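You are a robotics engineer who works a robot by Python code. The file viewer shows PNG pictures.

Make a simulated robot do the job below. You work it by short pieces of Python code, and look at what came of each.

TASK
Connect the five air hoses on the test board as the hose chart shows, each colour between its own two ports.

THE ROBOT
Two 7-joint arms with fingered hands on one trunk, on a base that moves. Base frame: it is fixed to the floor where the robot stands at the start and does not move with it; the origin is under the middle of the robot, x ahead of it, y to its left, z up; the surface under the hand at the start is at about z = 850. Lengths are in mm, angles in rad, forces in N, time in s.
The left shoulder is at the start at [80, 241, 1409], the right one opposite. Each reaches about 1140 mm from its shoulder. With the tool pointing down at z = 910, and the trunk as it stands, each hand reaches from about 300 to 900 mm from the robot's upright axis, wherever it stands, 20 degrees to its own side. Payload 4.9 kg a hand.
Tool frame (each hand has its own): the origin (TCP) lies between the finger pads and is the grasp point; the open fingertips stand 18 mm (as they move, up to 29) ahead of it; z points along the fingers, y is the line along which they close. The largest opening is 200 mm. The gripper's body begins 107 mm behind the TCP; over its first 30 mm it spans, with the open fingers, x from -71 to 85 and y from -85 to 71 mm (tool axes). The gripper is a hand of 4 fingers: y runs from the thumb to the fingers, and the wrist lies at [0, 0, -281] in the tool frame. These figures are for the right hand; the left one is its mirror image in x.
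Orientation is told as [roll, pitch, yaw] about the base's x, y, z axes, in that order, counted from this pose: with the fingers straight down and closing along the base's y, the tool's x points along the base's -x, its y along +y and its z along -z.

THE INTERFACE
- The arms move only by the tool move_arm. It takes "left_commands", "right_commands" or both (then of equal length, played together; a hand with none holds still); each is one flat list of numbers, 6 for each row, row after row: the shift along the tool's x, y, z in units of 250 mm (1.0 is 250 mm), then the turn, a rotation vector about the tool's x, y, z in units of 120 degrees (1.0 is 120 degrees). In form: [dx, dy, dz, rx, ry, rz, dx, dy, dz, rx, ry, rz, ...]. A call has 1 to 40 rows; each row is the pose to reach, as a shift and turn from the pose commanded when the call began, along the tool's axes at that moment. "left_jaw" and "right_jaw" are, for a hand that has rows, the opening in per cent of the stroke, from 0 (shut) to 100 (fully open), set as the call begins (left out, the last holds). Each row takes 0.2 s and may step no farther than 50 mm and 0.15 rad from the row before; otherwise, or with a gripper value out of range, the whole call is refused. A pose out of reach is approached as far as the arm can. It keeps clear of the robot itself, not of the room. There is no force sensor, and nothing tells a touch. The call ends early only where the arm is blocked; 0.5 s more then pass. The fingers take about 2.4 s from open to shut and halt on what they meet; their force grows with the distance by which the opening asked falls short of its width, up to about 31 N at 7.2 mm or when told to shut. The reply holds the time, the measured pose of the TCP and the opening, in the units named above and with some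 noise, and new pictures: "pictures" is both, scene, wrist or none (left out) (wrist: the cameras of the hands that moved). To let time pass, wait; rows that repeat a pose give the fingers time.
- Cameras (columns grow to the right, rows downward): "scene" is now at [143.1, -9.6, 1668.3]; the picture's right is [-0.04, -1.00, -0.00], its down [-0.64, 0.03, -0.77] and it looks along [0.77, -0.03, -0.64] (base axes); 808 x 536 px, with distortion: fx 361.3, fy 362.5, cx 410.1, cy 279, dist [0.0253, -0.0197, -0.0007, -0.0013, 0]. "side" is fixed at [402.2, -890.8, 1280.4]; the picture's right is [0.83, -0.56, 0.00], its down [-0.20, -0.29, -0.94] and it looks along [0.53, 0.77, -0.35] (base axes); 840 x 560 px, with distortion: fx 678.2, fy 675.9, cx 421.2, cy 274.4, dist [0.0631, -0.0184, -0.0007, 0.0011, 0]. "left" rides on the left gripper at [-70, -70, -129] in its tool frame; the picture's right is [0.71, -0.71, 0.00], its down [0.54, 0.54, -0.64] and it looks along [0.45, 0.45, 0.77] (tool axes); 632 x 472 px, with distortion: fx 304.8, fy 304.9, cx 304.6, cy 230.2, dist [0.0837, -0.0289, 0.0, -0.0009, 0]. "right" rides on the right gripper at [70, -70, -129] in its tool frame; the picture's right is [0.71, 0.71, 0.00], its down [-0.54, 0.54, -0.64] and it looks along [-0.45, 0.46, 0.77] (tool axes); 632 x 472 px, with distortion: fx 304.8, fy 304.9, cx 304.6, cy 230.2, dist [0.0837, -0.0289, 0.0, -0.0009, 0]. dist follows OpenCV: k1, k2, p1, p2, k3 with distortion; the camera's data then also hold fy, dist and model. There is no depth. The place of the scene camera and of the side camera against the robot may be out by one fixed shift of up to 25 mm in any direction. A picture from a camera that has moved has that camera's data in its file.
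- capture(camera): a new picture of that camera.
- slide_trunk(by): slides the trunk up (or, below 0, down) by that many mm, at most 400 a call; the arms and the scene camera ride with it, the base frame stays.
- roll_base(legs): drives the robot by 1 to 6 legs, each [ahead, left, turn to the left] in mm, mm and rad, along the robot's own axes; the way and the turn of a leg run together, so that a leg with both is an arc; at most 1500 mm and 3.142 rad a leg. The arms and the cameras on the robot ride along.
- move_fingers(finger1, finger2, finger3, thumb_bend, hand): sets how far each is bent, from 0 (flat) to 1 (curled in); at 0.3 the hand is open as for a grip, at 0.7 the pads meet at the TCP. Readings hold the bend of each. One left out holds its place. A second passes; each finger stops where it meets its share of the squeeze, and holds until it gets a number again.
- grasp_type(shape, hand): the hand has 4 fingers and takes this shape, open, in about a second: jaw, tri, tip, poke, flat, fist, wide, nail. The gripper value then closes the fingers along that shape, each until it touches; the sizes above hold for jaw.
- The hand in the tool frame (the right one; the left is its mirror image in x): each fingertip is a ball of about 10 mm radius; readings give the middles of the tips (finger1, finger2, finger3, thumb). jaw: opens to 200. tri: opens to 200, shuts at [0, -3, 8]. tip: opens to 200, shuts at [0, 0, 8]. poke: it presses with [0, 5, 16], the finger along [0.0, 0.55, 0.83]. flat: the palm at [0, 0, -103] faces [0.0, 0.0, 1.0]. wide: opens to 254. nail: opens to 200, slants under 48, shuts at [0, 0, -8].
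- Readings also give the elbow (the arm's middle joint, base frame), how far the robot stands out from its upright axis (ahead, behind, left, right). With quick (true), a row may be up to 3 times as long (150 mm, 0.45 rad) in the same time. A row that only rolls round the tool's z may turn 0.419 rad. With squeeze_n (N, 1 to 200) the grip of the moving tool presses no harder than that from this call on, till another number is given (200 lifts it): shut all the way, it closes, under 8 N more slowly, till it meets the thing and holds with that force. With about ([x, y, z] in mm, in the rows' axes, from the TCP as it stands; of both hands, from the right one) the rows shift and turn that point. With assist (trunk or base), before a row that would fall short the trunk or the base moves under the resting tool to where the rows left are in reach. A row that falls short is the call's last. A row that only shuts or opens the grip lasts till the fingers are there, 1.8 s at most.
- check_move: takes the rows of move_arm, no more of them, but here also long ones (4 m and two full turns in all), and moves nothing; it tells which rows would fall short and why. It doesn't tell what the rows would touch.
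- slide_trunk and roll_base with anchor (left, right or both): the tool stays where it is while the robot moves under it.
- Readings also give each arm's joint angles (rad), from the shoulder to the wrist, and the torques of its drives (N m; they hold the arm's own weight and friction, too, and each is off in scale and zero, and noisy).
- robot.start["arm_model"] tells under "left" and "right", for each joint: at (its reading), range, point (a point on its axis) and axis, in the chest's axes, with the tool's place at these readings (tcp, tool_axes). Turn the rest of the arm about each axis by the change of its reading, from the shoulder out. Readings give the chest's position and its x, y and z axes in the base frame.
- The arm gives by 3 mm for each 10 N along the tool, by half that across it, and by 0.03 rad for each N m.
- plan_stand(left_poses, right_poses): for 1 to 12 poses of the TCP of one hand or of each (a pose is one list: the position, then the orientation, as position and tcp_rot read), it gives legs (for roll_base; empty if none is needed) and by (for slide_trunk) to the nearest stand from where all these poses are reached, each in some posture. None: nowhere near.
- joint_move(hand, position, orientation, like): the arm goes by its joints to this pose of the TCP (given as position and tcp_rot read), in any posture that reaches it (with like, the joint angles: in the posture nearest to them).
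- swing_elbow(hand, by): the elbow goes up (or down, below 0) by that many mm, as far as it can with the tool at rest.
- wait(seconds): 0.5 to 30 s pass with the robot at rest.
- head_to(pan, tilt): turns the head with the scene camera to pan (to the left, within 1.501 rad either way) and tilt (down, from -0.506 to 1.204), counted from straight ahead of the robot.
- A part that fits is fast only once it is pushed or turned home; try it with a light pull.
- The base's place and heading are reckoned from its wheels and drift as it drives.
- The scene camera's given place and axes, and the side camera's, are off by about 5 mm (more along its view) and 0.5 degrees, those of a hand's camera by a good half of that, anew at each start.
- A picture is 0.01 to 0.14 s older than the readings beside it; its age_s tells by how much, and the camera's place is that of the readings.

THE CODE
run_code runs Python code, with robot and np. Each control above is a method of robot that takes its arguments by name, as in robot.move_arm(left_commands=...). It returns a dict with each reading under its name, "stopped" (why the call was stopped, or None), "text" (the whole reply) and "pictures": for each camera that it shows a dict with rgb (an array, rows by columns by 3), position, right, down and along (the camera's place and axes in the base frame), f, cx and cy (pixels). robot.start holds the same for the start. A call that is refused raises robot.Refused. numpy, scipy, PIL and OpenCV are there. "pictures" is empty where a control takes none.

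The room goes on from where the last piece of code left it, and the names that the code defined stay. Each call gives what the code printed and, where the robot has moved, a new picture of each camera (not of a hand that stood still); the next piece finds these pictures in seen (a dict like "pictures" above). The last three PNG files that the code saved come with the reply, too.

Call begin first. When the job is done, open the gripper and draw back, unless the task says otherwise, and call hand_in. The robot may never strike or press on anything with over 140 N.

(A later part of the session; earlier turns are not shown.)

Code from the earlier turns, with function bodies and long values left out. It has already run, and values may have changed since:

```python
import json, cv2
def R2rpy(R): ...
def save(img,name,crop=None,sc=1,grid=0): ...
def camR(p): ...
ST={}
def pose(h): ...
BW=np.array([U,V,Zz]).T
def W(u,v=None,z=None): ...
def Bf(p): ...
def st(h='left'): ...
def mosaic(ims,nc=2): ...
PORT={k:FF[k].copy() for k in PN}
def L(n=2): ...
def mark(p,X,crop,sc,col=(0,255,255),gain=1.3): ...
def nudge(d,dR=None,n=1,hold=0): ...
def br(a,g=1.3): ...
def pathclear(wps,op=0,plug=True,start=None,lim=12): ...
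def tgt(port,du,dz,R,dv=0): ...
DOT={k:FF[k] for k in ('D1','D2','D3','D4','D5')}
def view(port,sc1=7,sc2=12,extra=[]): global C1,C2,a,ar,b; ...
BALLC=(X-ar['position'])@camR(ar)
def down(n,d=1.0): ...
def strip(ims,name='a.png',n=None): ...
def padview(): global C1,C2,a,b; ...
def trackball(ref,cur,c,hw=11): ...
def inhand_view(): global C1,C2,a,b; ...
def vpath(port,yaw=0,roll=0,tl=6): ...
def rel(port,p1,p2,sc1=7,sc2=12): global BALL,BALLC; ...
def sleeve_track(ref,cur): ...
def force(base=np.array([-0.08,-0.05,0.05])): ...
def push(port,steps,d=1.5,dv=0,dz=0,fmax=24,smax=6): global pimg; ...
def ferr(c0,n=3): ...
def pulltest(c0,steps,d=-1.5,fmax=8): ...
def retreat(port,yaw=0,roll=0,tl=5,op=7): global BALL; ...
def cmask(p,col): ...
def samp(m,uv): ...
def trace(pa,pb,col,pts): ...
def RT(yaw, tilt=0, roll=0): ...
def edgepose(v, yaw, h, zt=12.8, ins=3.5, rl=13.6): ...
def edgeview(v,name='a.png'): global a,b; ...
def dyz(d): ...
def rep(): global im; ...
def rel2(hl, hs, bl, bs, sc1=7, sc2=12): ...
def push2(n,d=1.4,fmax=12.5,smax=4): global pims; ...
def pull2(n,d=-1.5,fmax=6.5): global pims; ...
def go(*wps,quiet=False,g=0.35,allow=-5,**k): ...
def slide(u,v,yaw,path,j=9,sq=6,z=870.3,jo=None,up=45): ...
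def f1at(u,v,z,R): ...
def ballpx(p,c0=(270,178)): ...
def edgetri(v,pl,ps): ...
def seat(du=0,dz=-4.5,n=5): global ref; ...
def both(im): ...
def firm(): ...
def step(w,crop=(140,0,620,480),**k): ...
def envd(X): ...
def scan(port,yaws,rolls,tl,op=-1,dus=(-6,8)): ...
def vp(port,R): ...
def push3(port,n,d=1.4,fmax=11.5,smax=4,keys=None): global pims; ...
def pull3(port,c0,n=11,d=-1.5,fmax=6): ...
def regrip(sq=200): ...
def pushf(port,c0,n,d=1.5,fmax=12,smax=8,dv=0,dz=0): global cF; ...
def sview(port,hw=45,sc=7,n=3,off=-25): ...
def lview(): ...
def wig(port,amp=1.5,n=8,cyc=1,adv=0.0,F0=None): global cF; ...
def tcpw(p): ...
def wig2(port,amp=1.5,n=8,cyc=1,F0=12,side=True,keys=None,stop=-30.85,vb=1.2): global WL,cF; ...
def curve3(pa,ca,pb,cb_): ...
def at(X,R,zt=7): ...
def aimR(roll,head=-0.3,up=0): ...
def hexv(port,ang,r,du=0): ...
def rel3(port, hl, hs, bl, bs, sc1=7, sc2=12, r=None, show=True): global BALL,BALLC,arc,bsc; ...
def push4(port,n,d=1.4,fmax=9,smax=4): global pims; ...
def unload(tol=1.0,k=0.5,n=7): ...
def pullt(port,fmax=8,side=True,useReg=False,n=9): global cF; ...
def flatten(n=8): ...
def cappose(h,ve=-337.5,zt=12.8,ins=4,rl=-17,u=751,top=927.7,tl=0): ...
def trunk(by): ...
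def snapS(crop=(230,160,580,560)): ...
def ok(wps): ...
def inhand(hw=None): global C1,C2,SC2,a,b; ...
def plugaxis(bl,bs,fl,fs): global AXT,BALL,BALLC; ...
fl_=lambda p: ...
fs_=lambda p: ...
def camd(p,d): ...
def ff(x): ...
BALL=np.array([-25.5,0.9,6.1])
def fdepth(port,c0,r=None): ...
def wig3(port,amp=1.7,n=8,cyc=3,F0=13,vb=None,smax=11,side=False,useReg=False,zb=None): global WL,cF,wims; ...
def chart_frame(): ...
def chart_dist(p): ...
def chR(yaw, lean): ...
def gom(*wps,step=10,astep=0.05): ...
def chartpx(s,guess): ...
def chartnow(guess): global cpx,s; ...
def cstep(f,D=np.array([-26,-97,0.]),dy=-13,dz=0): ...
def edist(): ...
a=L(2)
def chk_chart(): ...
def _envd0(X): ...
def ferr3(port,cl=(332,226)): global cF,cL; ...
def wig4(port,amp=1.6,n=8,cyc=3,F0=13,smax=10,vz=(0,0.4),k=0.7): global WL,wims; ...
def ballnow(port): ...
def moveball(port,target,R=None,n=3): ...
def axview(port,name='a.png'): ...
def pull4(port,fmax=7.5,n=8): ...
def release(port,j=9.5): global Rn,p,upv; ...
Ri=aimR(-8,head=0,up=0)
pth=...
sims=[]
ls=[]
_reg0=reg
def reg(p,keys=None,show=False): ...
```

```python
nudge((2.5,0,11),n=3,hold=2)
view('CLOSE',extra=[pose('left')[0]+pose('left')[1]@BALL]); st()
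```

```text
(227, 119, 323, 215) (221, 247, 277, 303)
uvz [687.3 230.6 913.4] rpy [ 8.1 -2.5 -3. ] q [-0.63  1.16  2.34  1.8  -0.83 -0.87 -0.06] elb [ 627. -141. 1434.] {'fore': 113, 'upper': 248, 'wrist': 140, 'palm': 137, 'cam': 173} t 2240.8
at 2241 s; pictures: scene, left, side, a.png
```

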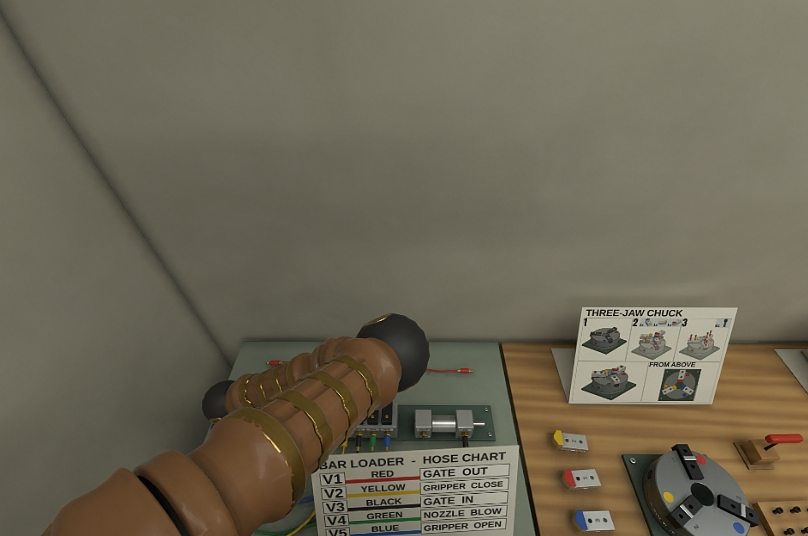

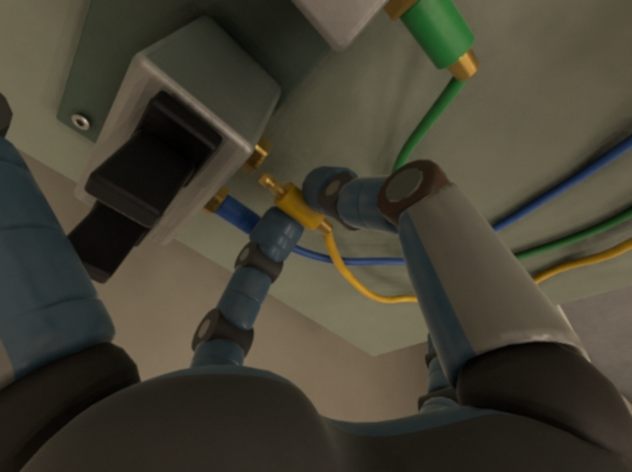

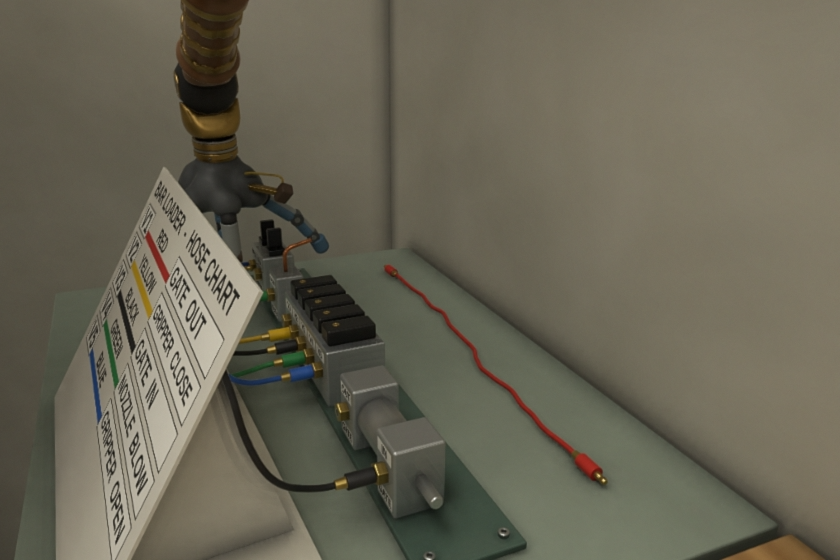

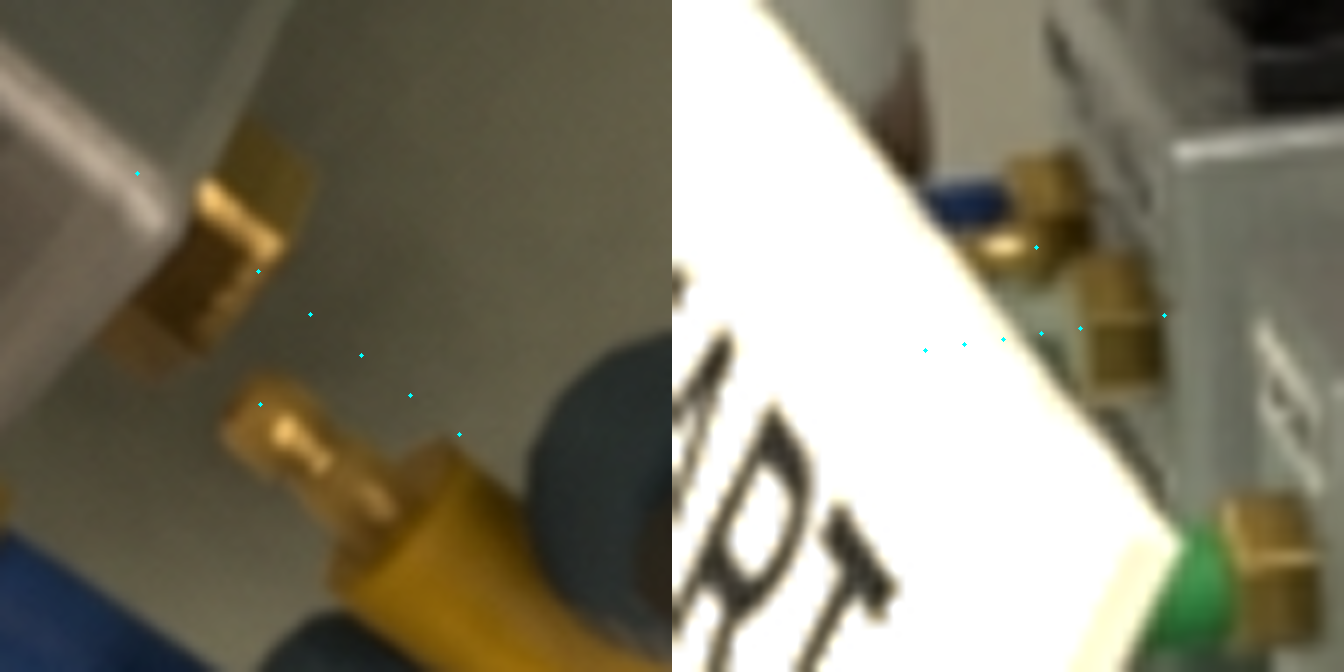

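```python
d=rel3('CLOSE',{(210,0):(319,176),(150,0):(281,250),(90,0):(205,355),(30,0):(150,381)},{(90,0):(1078,257),(150,0):(1090,323),(210,0):(1092,398)},(272,422),(1009,257))
print(Bf(pose('left')[0]+pose('left')[1]@BALL-PORT['CLOSE']))
```

```text
r 10.0 shiftL [-0.7 -2.3  0.2] shiftS [0.2 0.5 0.9] res [-1.6  0.2  1.9 -1.8 -1.3 -0.1  1.1  1.8 -1.3  2.  -0.  -0.5  1.3 -1.6]
rel [-6.7  -0.24 11.56] [0.8, 0.8] tool [-26.8    1.28   7.71]
[-4.701  1.044 11.487]
at 2241 s; pictures: a.png
```

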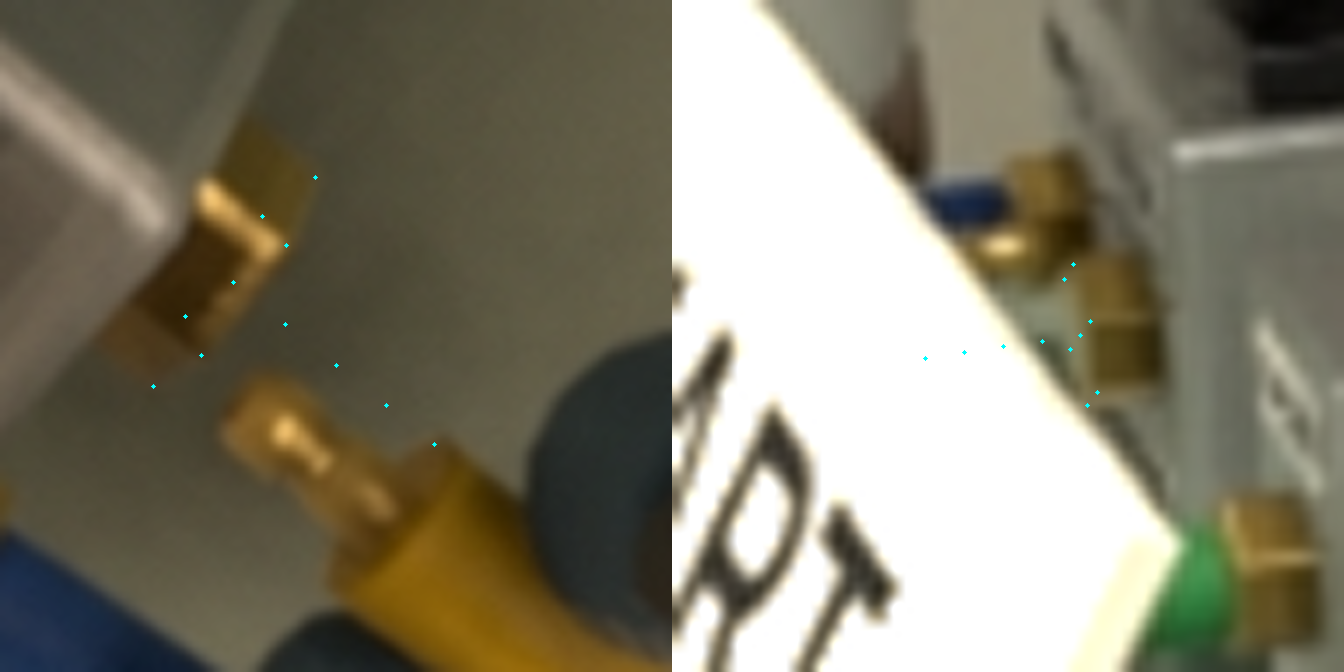

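```python
SH=arc['position']-ar['position']
nudge((1.7,0.25,-11.5),n=4,hold=2)
def Lsh(n=2):
    l=L(n); l=dict(l); l['position']=l['position']+SH; return l
l=Lsh(3); P=PORT['CLOSE']; Xb=l['position']+camR(l)@BALLC; print(Bf(Xb-P),force())
pts=[hexv('CLOSE',a_,10) for a_ in range(30,390,60)]+[P+W(d,0,0) for d in (-40,-30,-20,-15,-10,-5,0)]
save(np.hstack([mark(l,pts,(225,135,345,255),6,gain=1.5),cv2.resize(sview('CLOSE',hw=26,sc=12,n=5,off=-5),(1030,720))]),'a.png')
```

```text
[-5.624 -0.834 -0.117] [-0.3  0.8  0.1]
at 2242 s; pictures: scene, left, side, a.png
```

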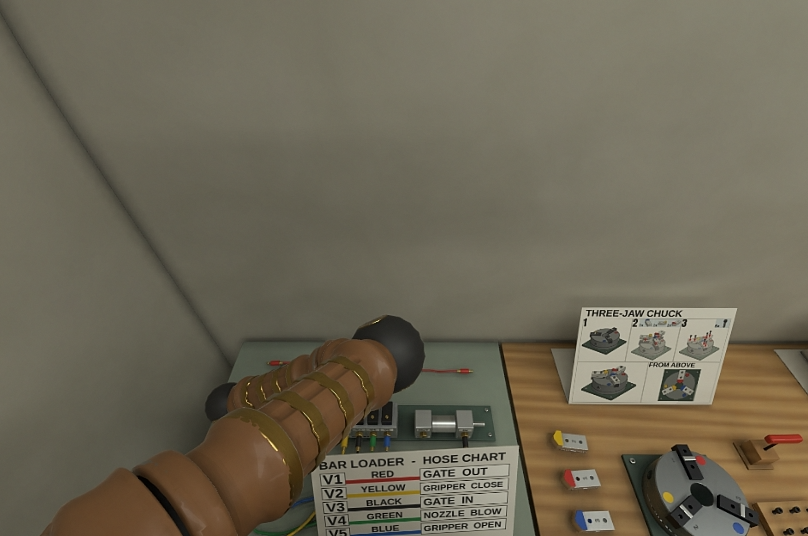

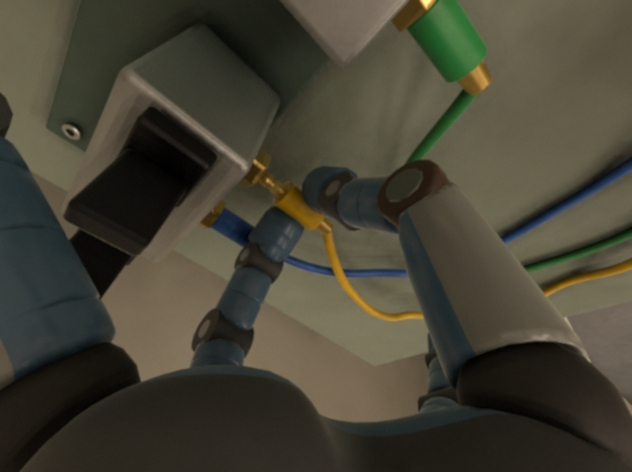

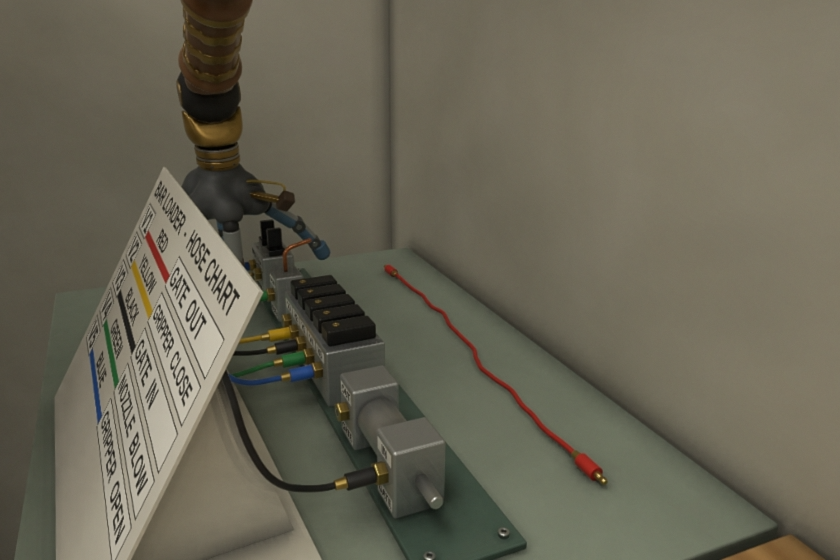

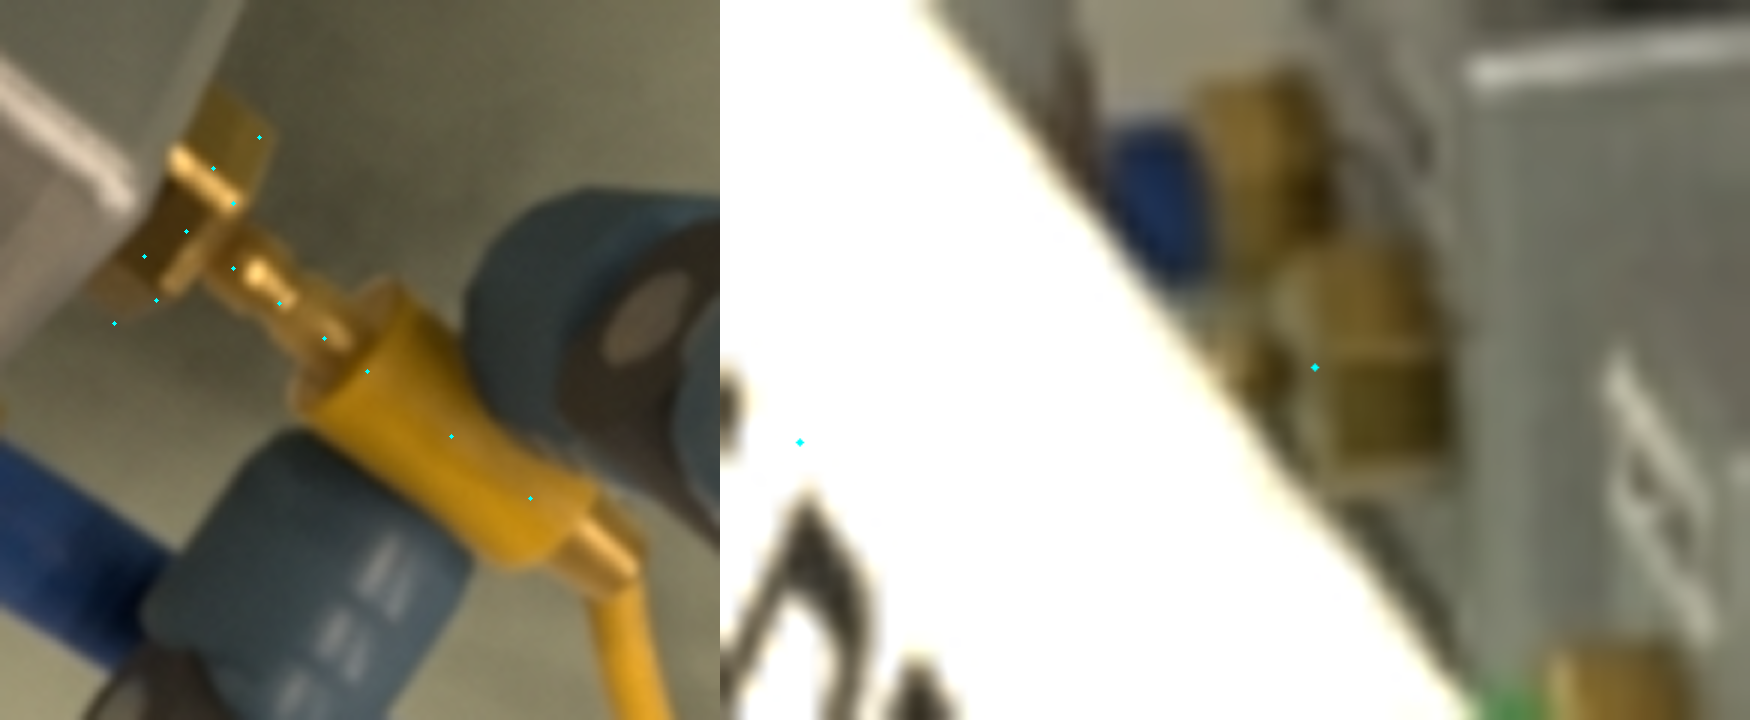

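```python
REF=L(2);PUSH=[-5.0];FB=force()*[0,1,1]; print(FB)
push4('CLOSE',12,fmax=5.5,smax=5); print(ST['left_fingertips'])
def lv(port,name='a.png'):
    l=Lsh(3); P=PORT[port]; pts=[hexv(port,a_,10) for a_ in (210,150,90,30)]+[P+W(d,0,0) for d in (-40,-30,-20,-10,0)]
    save(np.hstack([mark(l,pts,(235,145,355,265),6,gain=1.6),cv2.resize(sview(port,hw=26,sc=12,n=5,off=-5),(1030,720))]),name)
lv('CLOSE')
```

```text
[-0.   0.8  0.1]
cmd -3.6 ball [-1.4  1.6  0.8] slip [0.   0.02] F [-0.6  0.7  0.1]
cmd -2.2 ball [-0.4  1.2  1.4] slip [0.01 0.01] F [-0.7  0.8  0.1]
cmd -0.8 ball [1. 2. 0.] slip [0.28 0.26] F [0.2 0.9 0.1]
cmd 0.6 ball [ 1.7  1.9 -0.4] slip [0.85 0.59] F [1.7 1.1 0.3]
cmd 2.0 ball [3.8 1.1 0.8] slip [1.09 0.59] F [2.5 1.5 0.3]
cmd 3.4 ball [4.4 1.8 1.3] slip [1.44 0.71] F [4.5 1.1 0.4]
cmd 4.8 ball [ 7.4  1.5 -0.9] slip [1.33 0.56] F [4.  1.5 0.4]
cmd 6.2 ball [ 7.9  1.4 -1.3] slip [1.59 0.66] F [3.8 2.1 0.5]
cmd 7.6 ball [ 8.3  1.7 -0.4] slip [1.73 0.74] F [5.7 1.9 0.6]
force
[[-138.7, -0.6, -10.2], [1.8, 13.0, 5.4], [140.2, 0.3, -10.1], [-0.1, -13.6, 7.0]]
at 2247 s; pictures: scene, left, side, b.png, a.png
```

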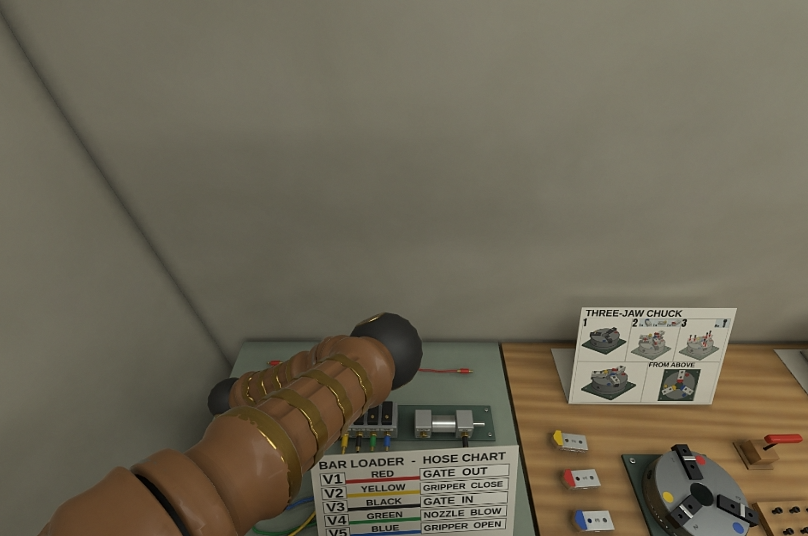

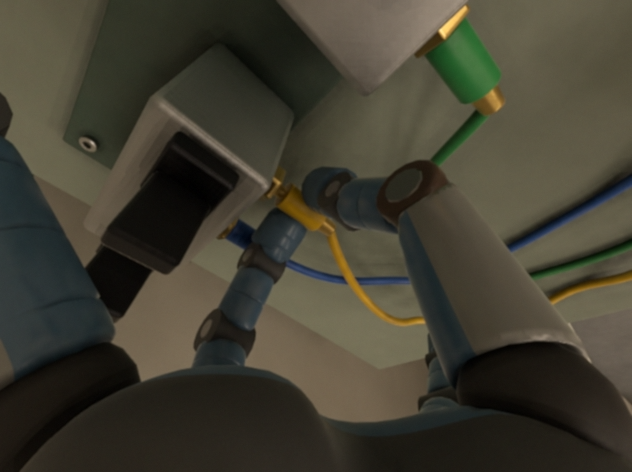

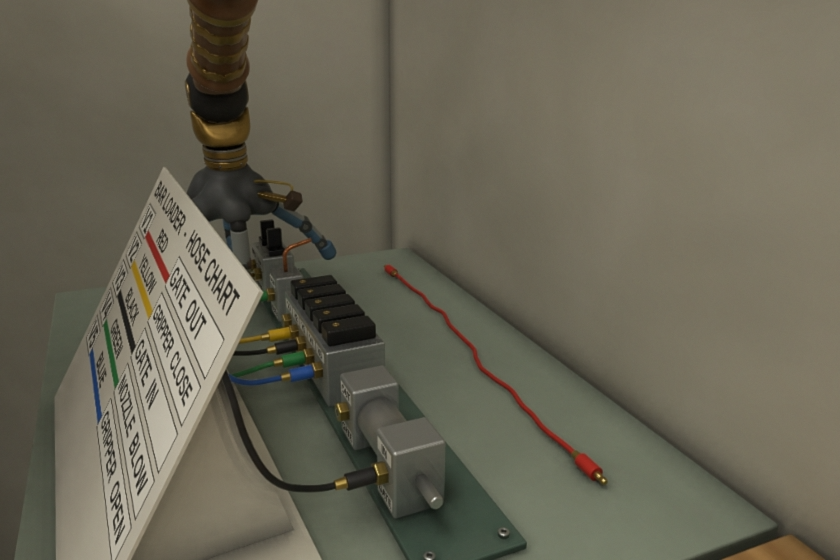

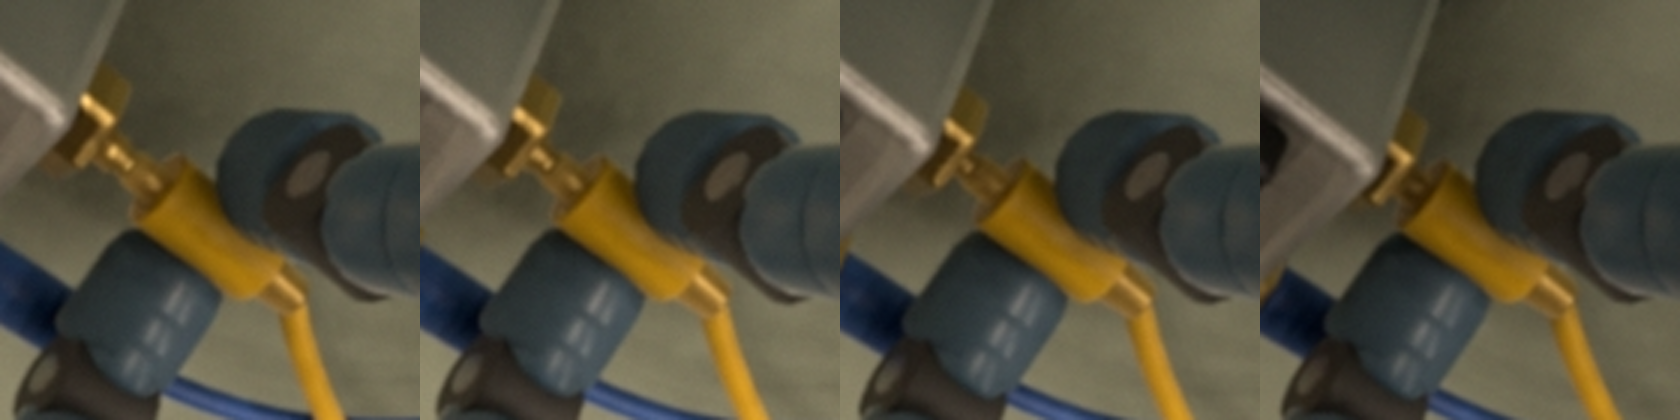

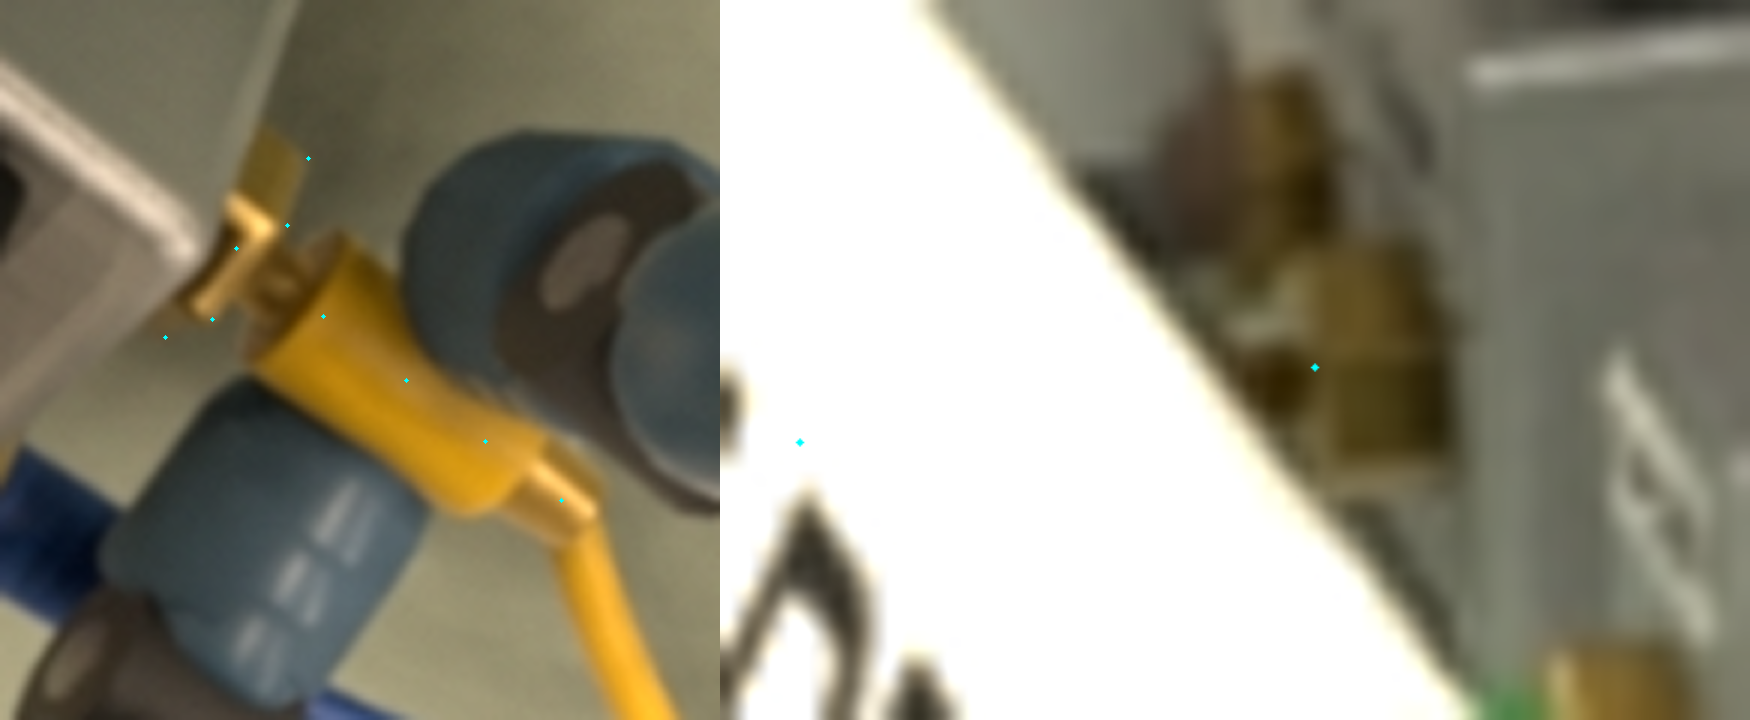

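```python
st()
print(force())
```

```text
uvz [700.3 231.2 901.6] rpy [ 8.  -2.3 -3.1] q [-0.6   1.15  2.34  1.73 -0.86 -0.84 -0.03] elb [ 632. -129. 1430.] {'fore': 112, 'upper': 249, 'wrist': 144, 'palm': 146, 'cam': 187} t 2247.3
[5.7 1.9 0.6]
at 2247 s; pictures: none, as the robot has not moved
```

```python
unload(); regrip(); flatten(); REF=L(2); PUSH=[0]; nudge((3.5,0.5,0),n=2,hold=1); print(force()); wig3('CLOSE',cyc=3,F0=12.5,side=False); lv('CLOSE')
```

```text
unloaded [-0.5 -0.  -0. ] [np.float64(3.2)]
[0.08, 0.7, 0.0, 0.67] [[-137.9, 0.2, -6.9], [1.1, 13.4, 6.4], [140.9, -0.5, -8.6], [-0.1, -12.9, 6.2]] [-2.   0.5 -0. ]
[0.0, 0.7, 0.0, 0.67] [[-145.3, 0.1, -13.0], [1.1, 13.4, 6.4], [146.8, 0.1, -15.2], [-0.1, -12.9, 6.2]] [-2.   0.5 -0. ]
[0.0, 0.7, 0.0, 0.67] [[-145.3, 0.1, -13.0], [1.1, 13.4, 6.4], [146.8, 0.1, -15.2], [-0.1, -12.9, 6.2]]
[2.7 1.7 0.4]
cyc 0 cmd 8.1 off [0. 0.] F [8.6 3.8 0.9] hand [-18.5   0.5   5.5] slip [2.2 1. ] plug -19.7 f2x 3.0 
cyc 1 cmd 10.6 off [0. 0.] F [11.6  4.6  1.1] hand [-16.    1.    5.9] slip [3.6 1.4] plug -17.9 f2x 3.4 
cyc 2 cmd 13.4 off [0. 0.] F [11.8  3.6  1. ] hand [-12.5   1.2   6.1] slip [4.2 1.4] plug -14.6 f2x 2.8
at 2268 s; pictures: scene, left, side, b.png, a.png
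```

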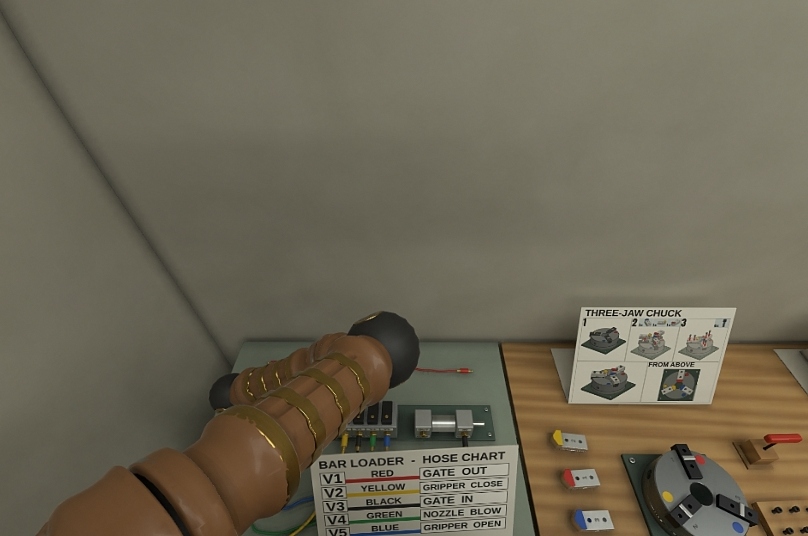

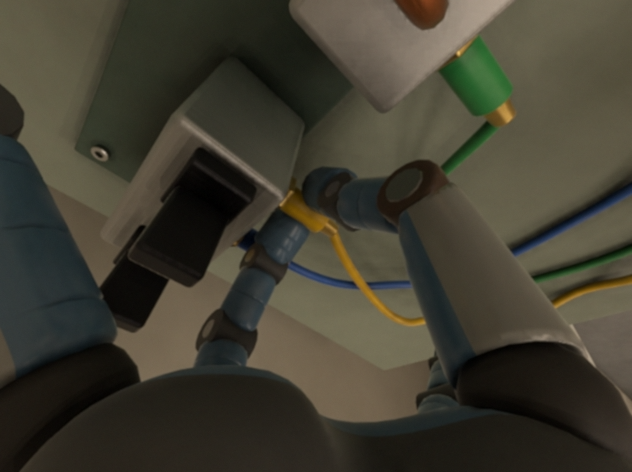

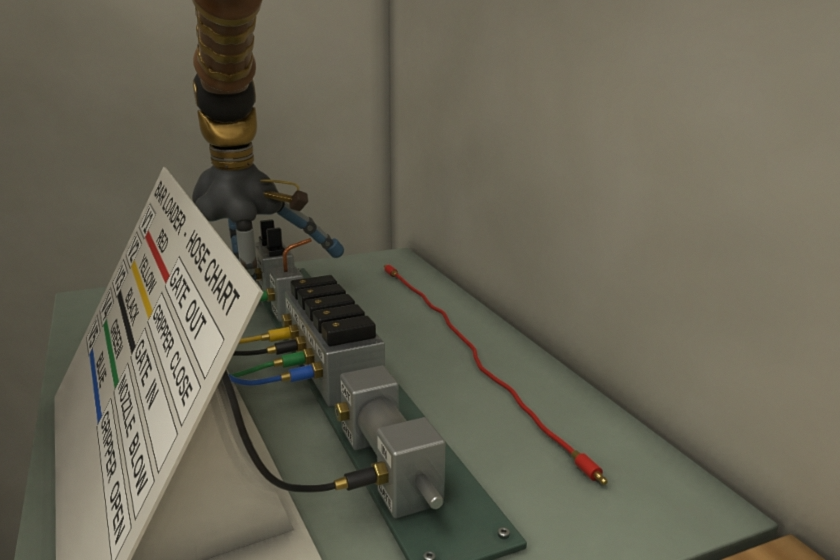

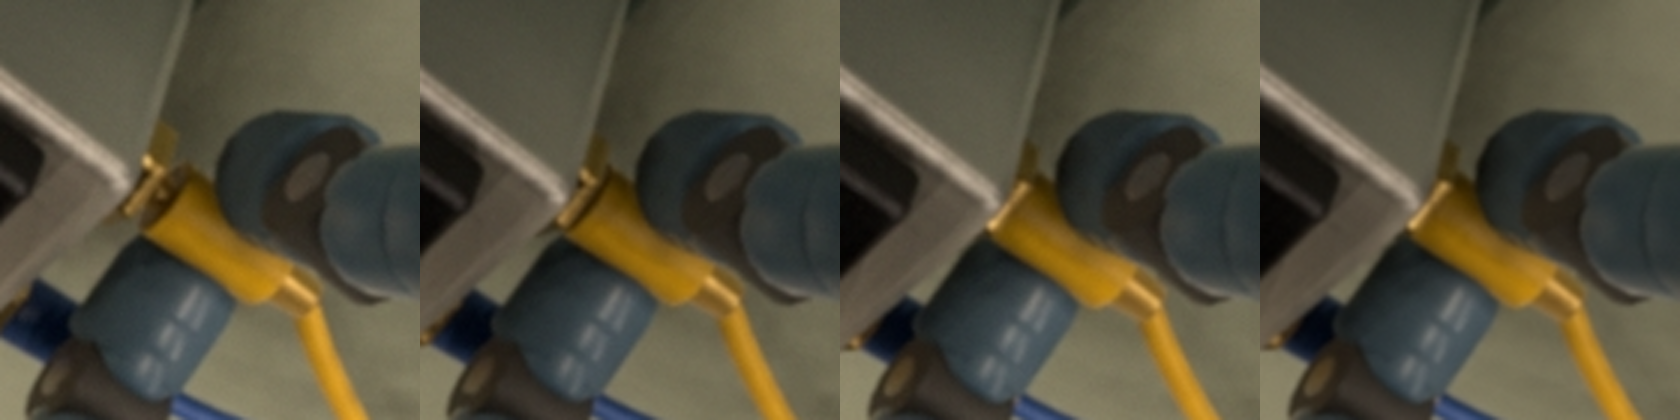

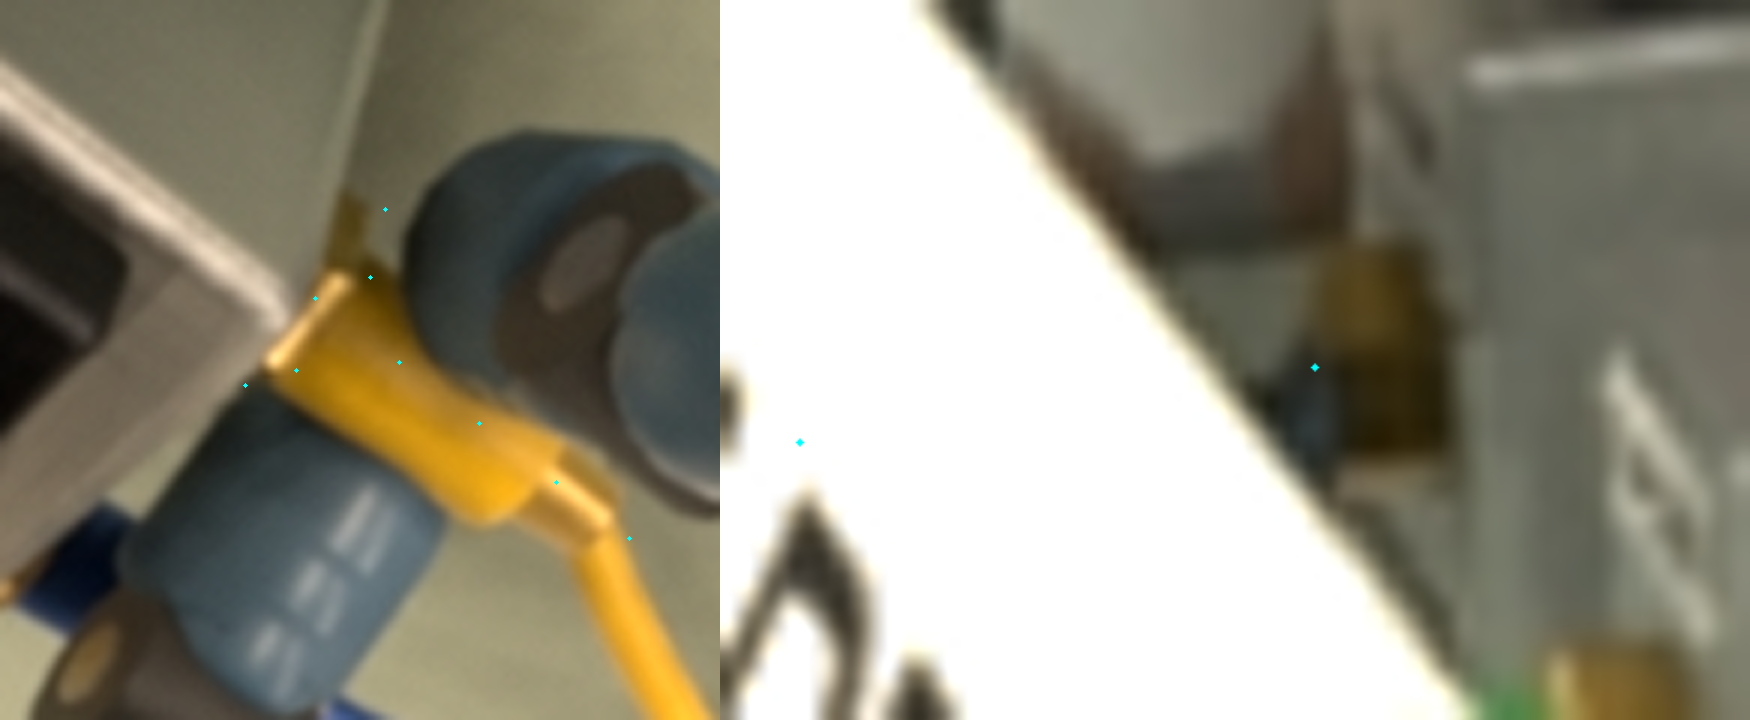

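```python
wig3('CLOSE',cyc=2,F0=13,side=False); lv('CLOSE')
```

```text
cyc 0 cmd 14.3 off [0. 0.] F [12.8  3.6  1. ] hand [-12.    1.2   6.6] slip [5.2 1.9] plug -14.8 f2x 4.1 
cyc 1 cmd 13.7 off [0. 0.] F [13.1  3.4  1. ] hand [-10.9   0.6   6. ] slip [5.5 1.9] plug -13.7 f2x 3.9
at 2276 s; pictures: scene, side, b.png, a.png
```

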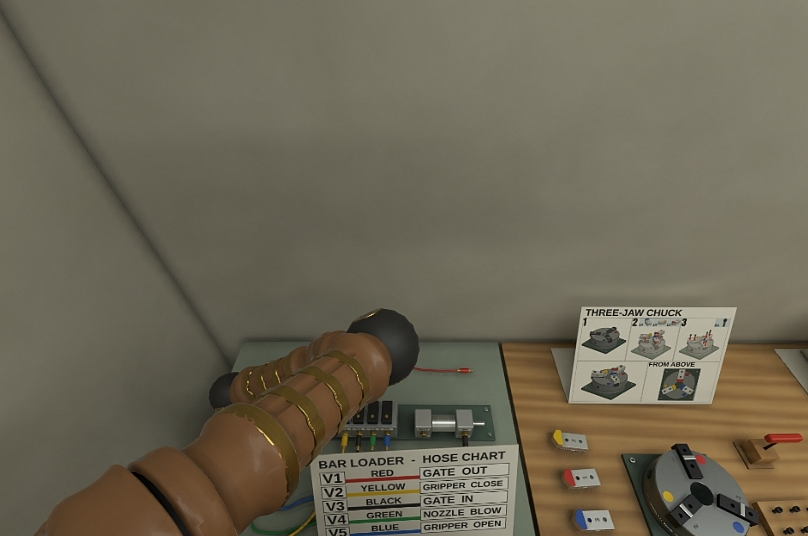

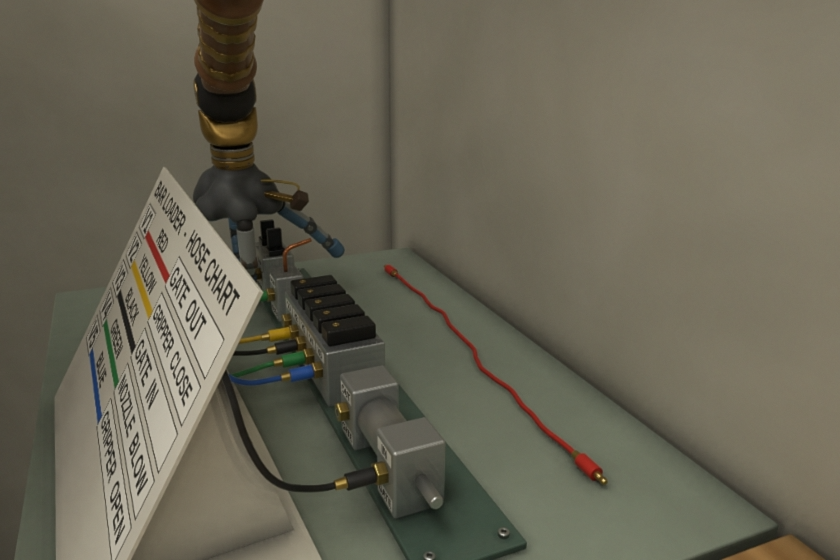

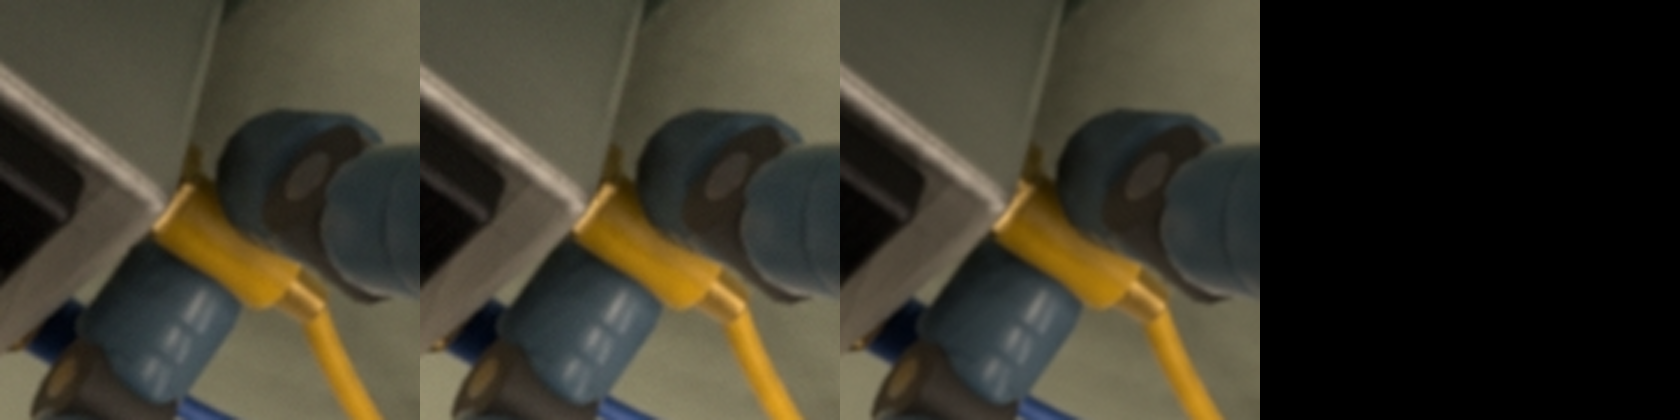

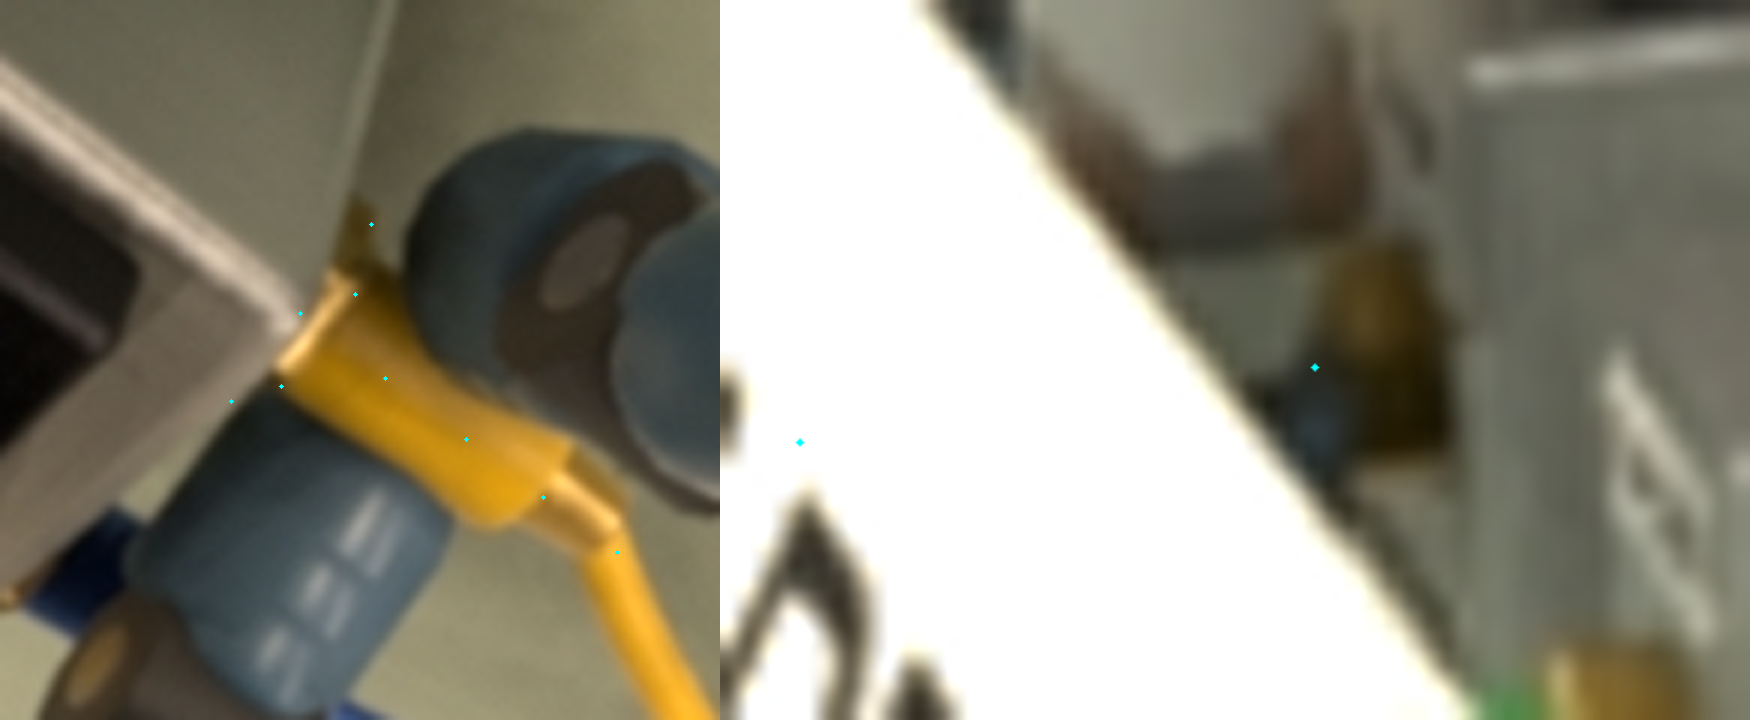

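```python
unload(n=10); i0=L(2); pullt('CLOSE',7.5,side=False); i1=L(2); lv('CLOSE'); unload(); strip([i0,i1,L(2)],'b.png',4)
```

```text
unloaded [-0.4  1.   0.1] [np.float64(4.545000000000002)]
cmd 3.1 F [-2.6  0.1 -0.1] None hand [-13.2   1.2   6.2] slip [3.62 1.13]
cmd 1.7 F [-3.9 -0.3 -0.3] None hand [-13.3   0.9   6.4] slip [3.31 1.09]
cmd 0.3 F [-5.3  0.1 -0.3] None hand [-13.6   1.1   6.6] slip [3.06 0.85]
cmd -1.1 F [-7.8  0.2 -0.4] None hand [-14.    0.6   6.3] slip [2.49 0.56]
unloaded [0.7 1.8 0.3] [np.float64(5.745000000000003)]
at 2283 s; pictures: scene, side, a.png, b.png
```

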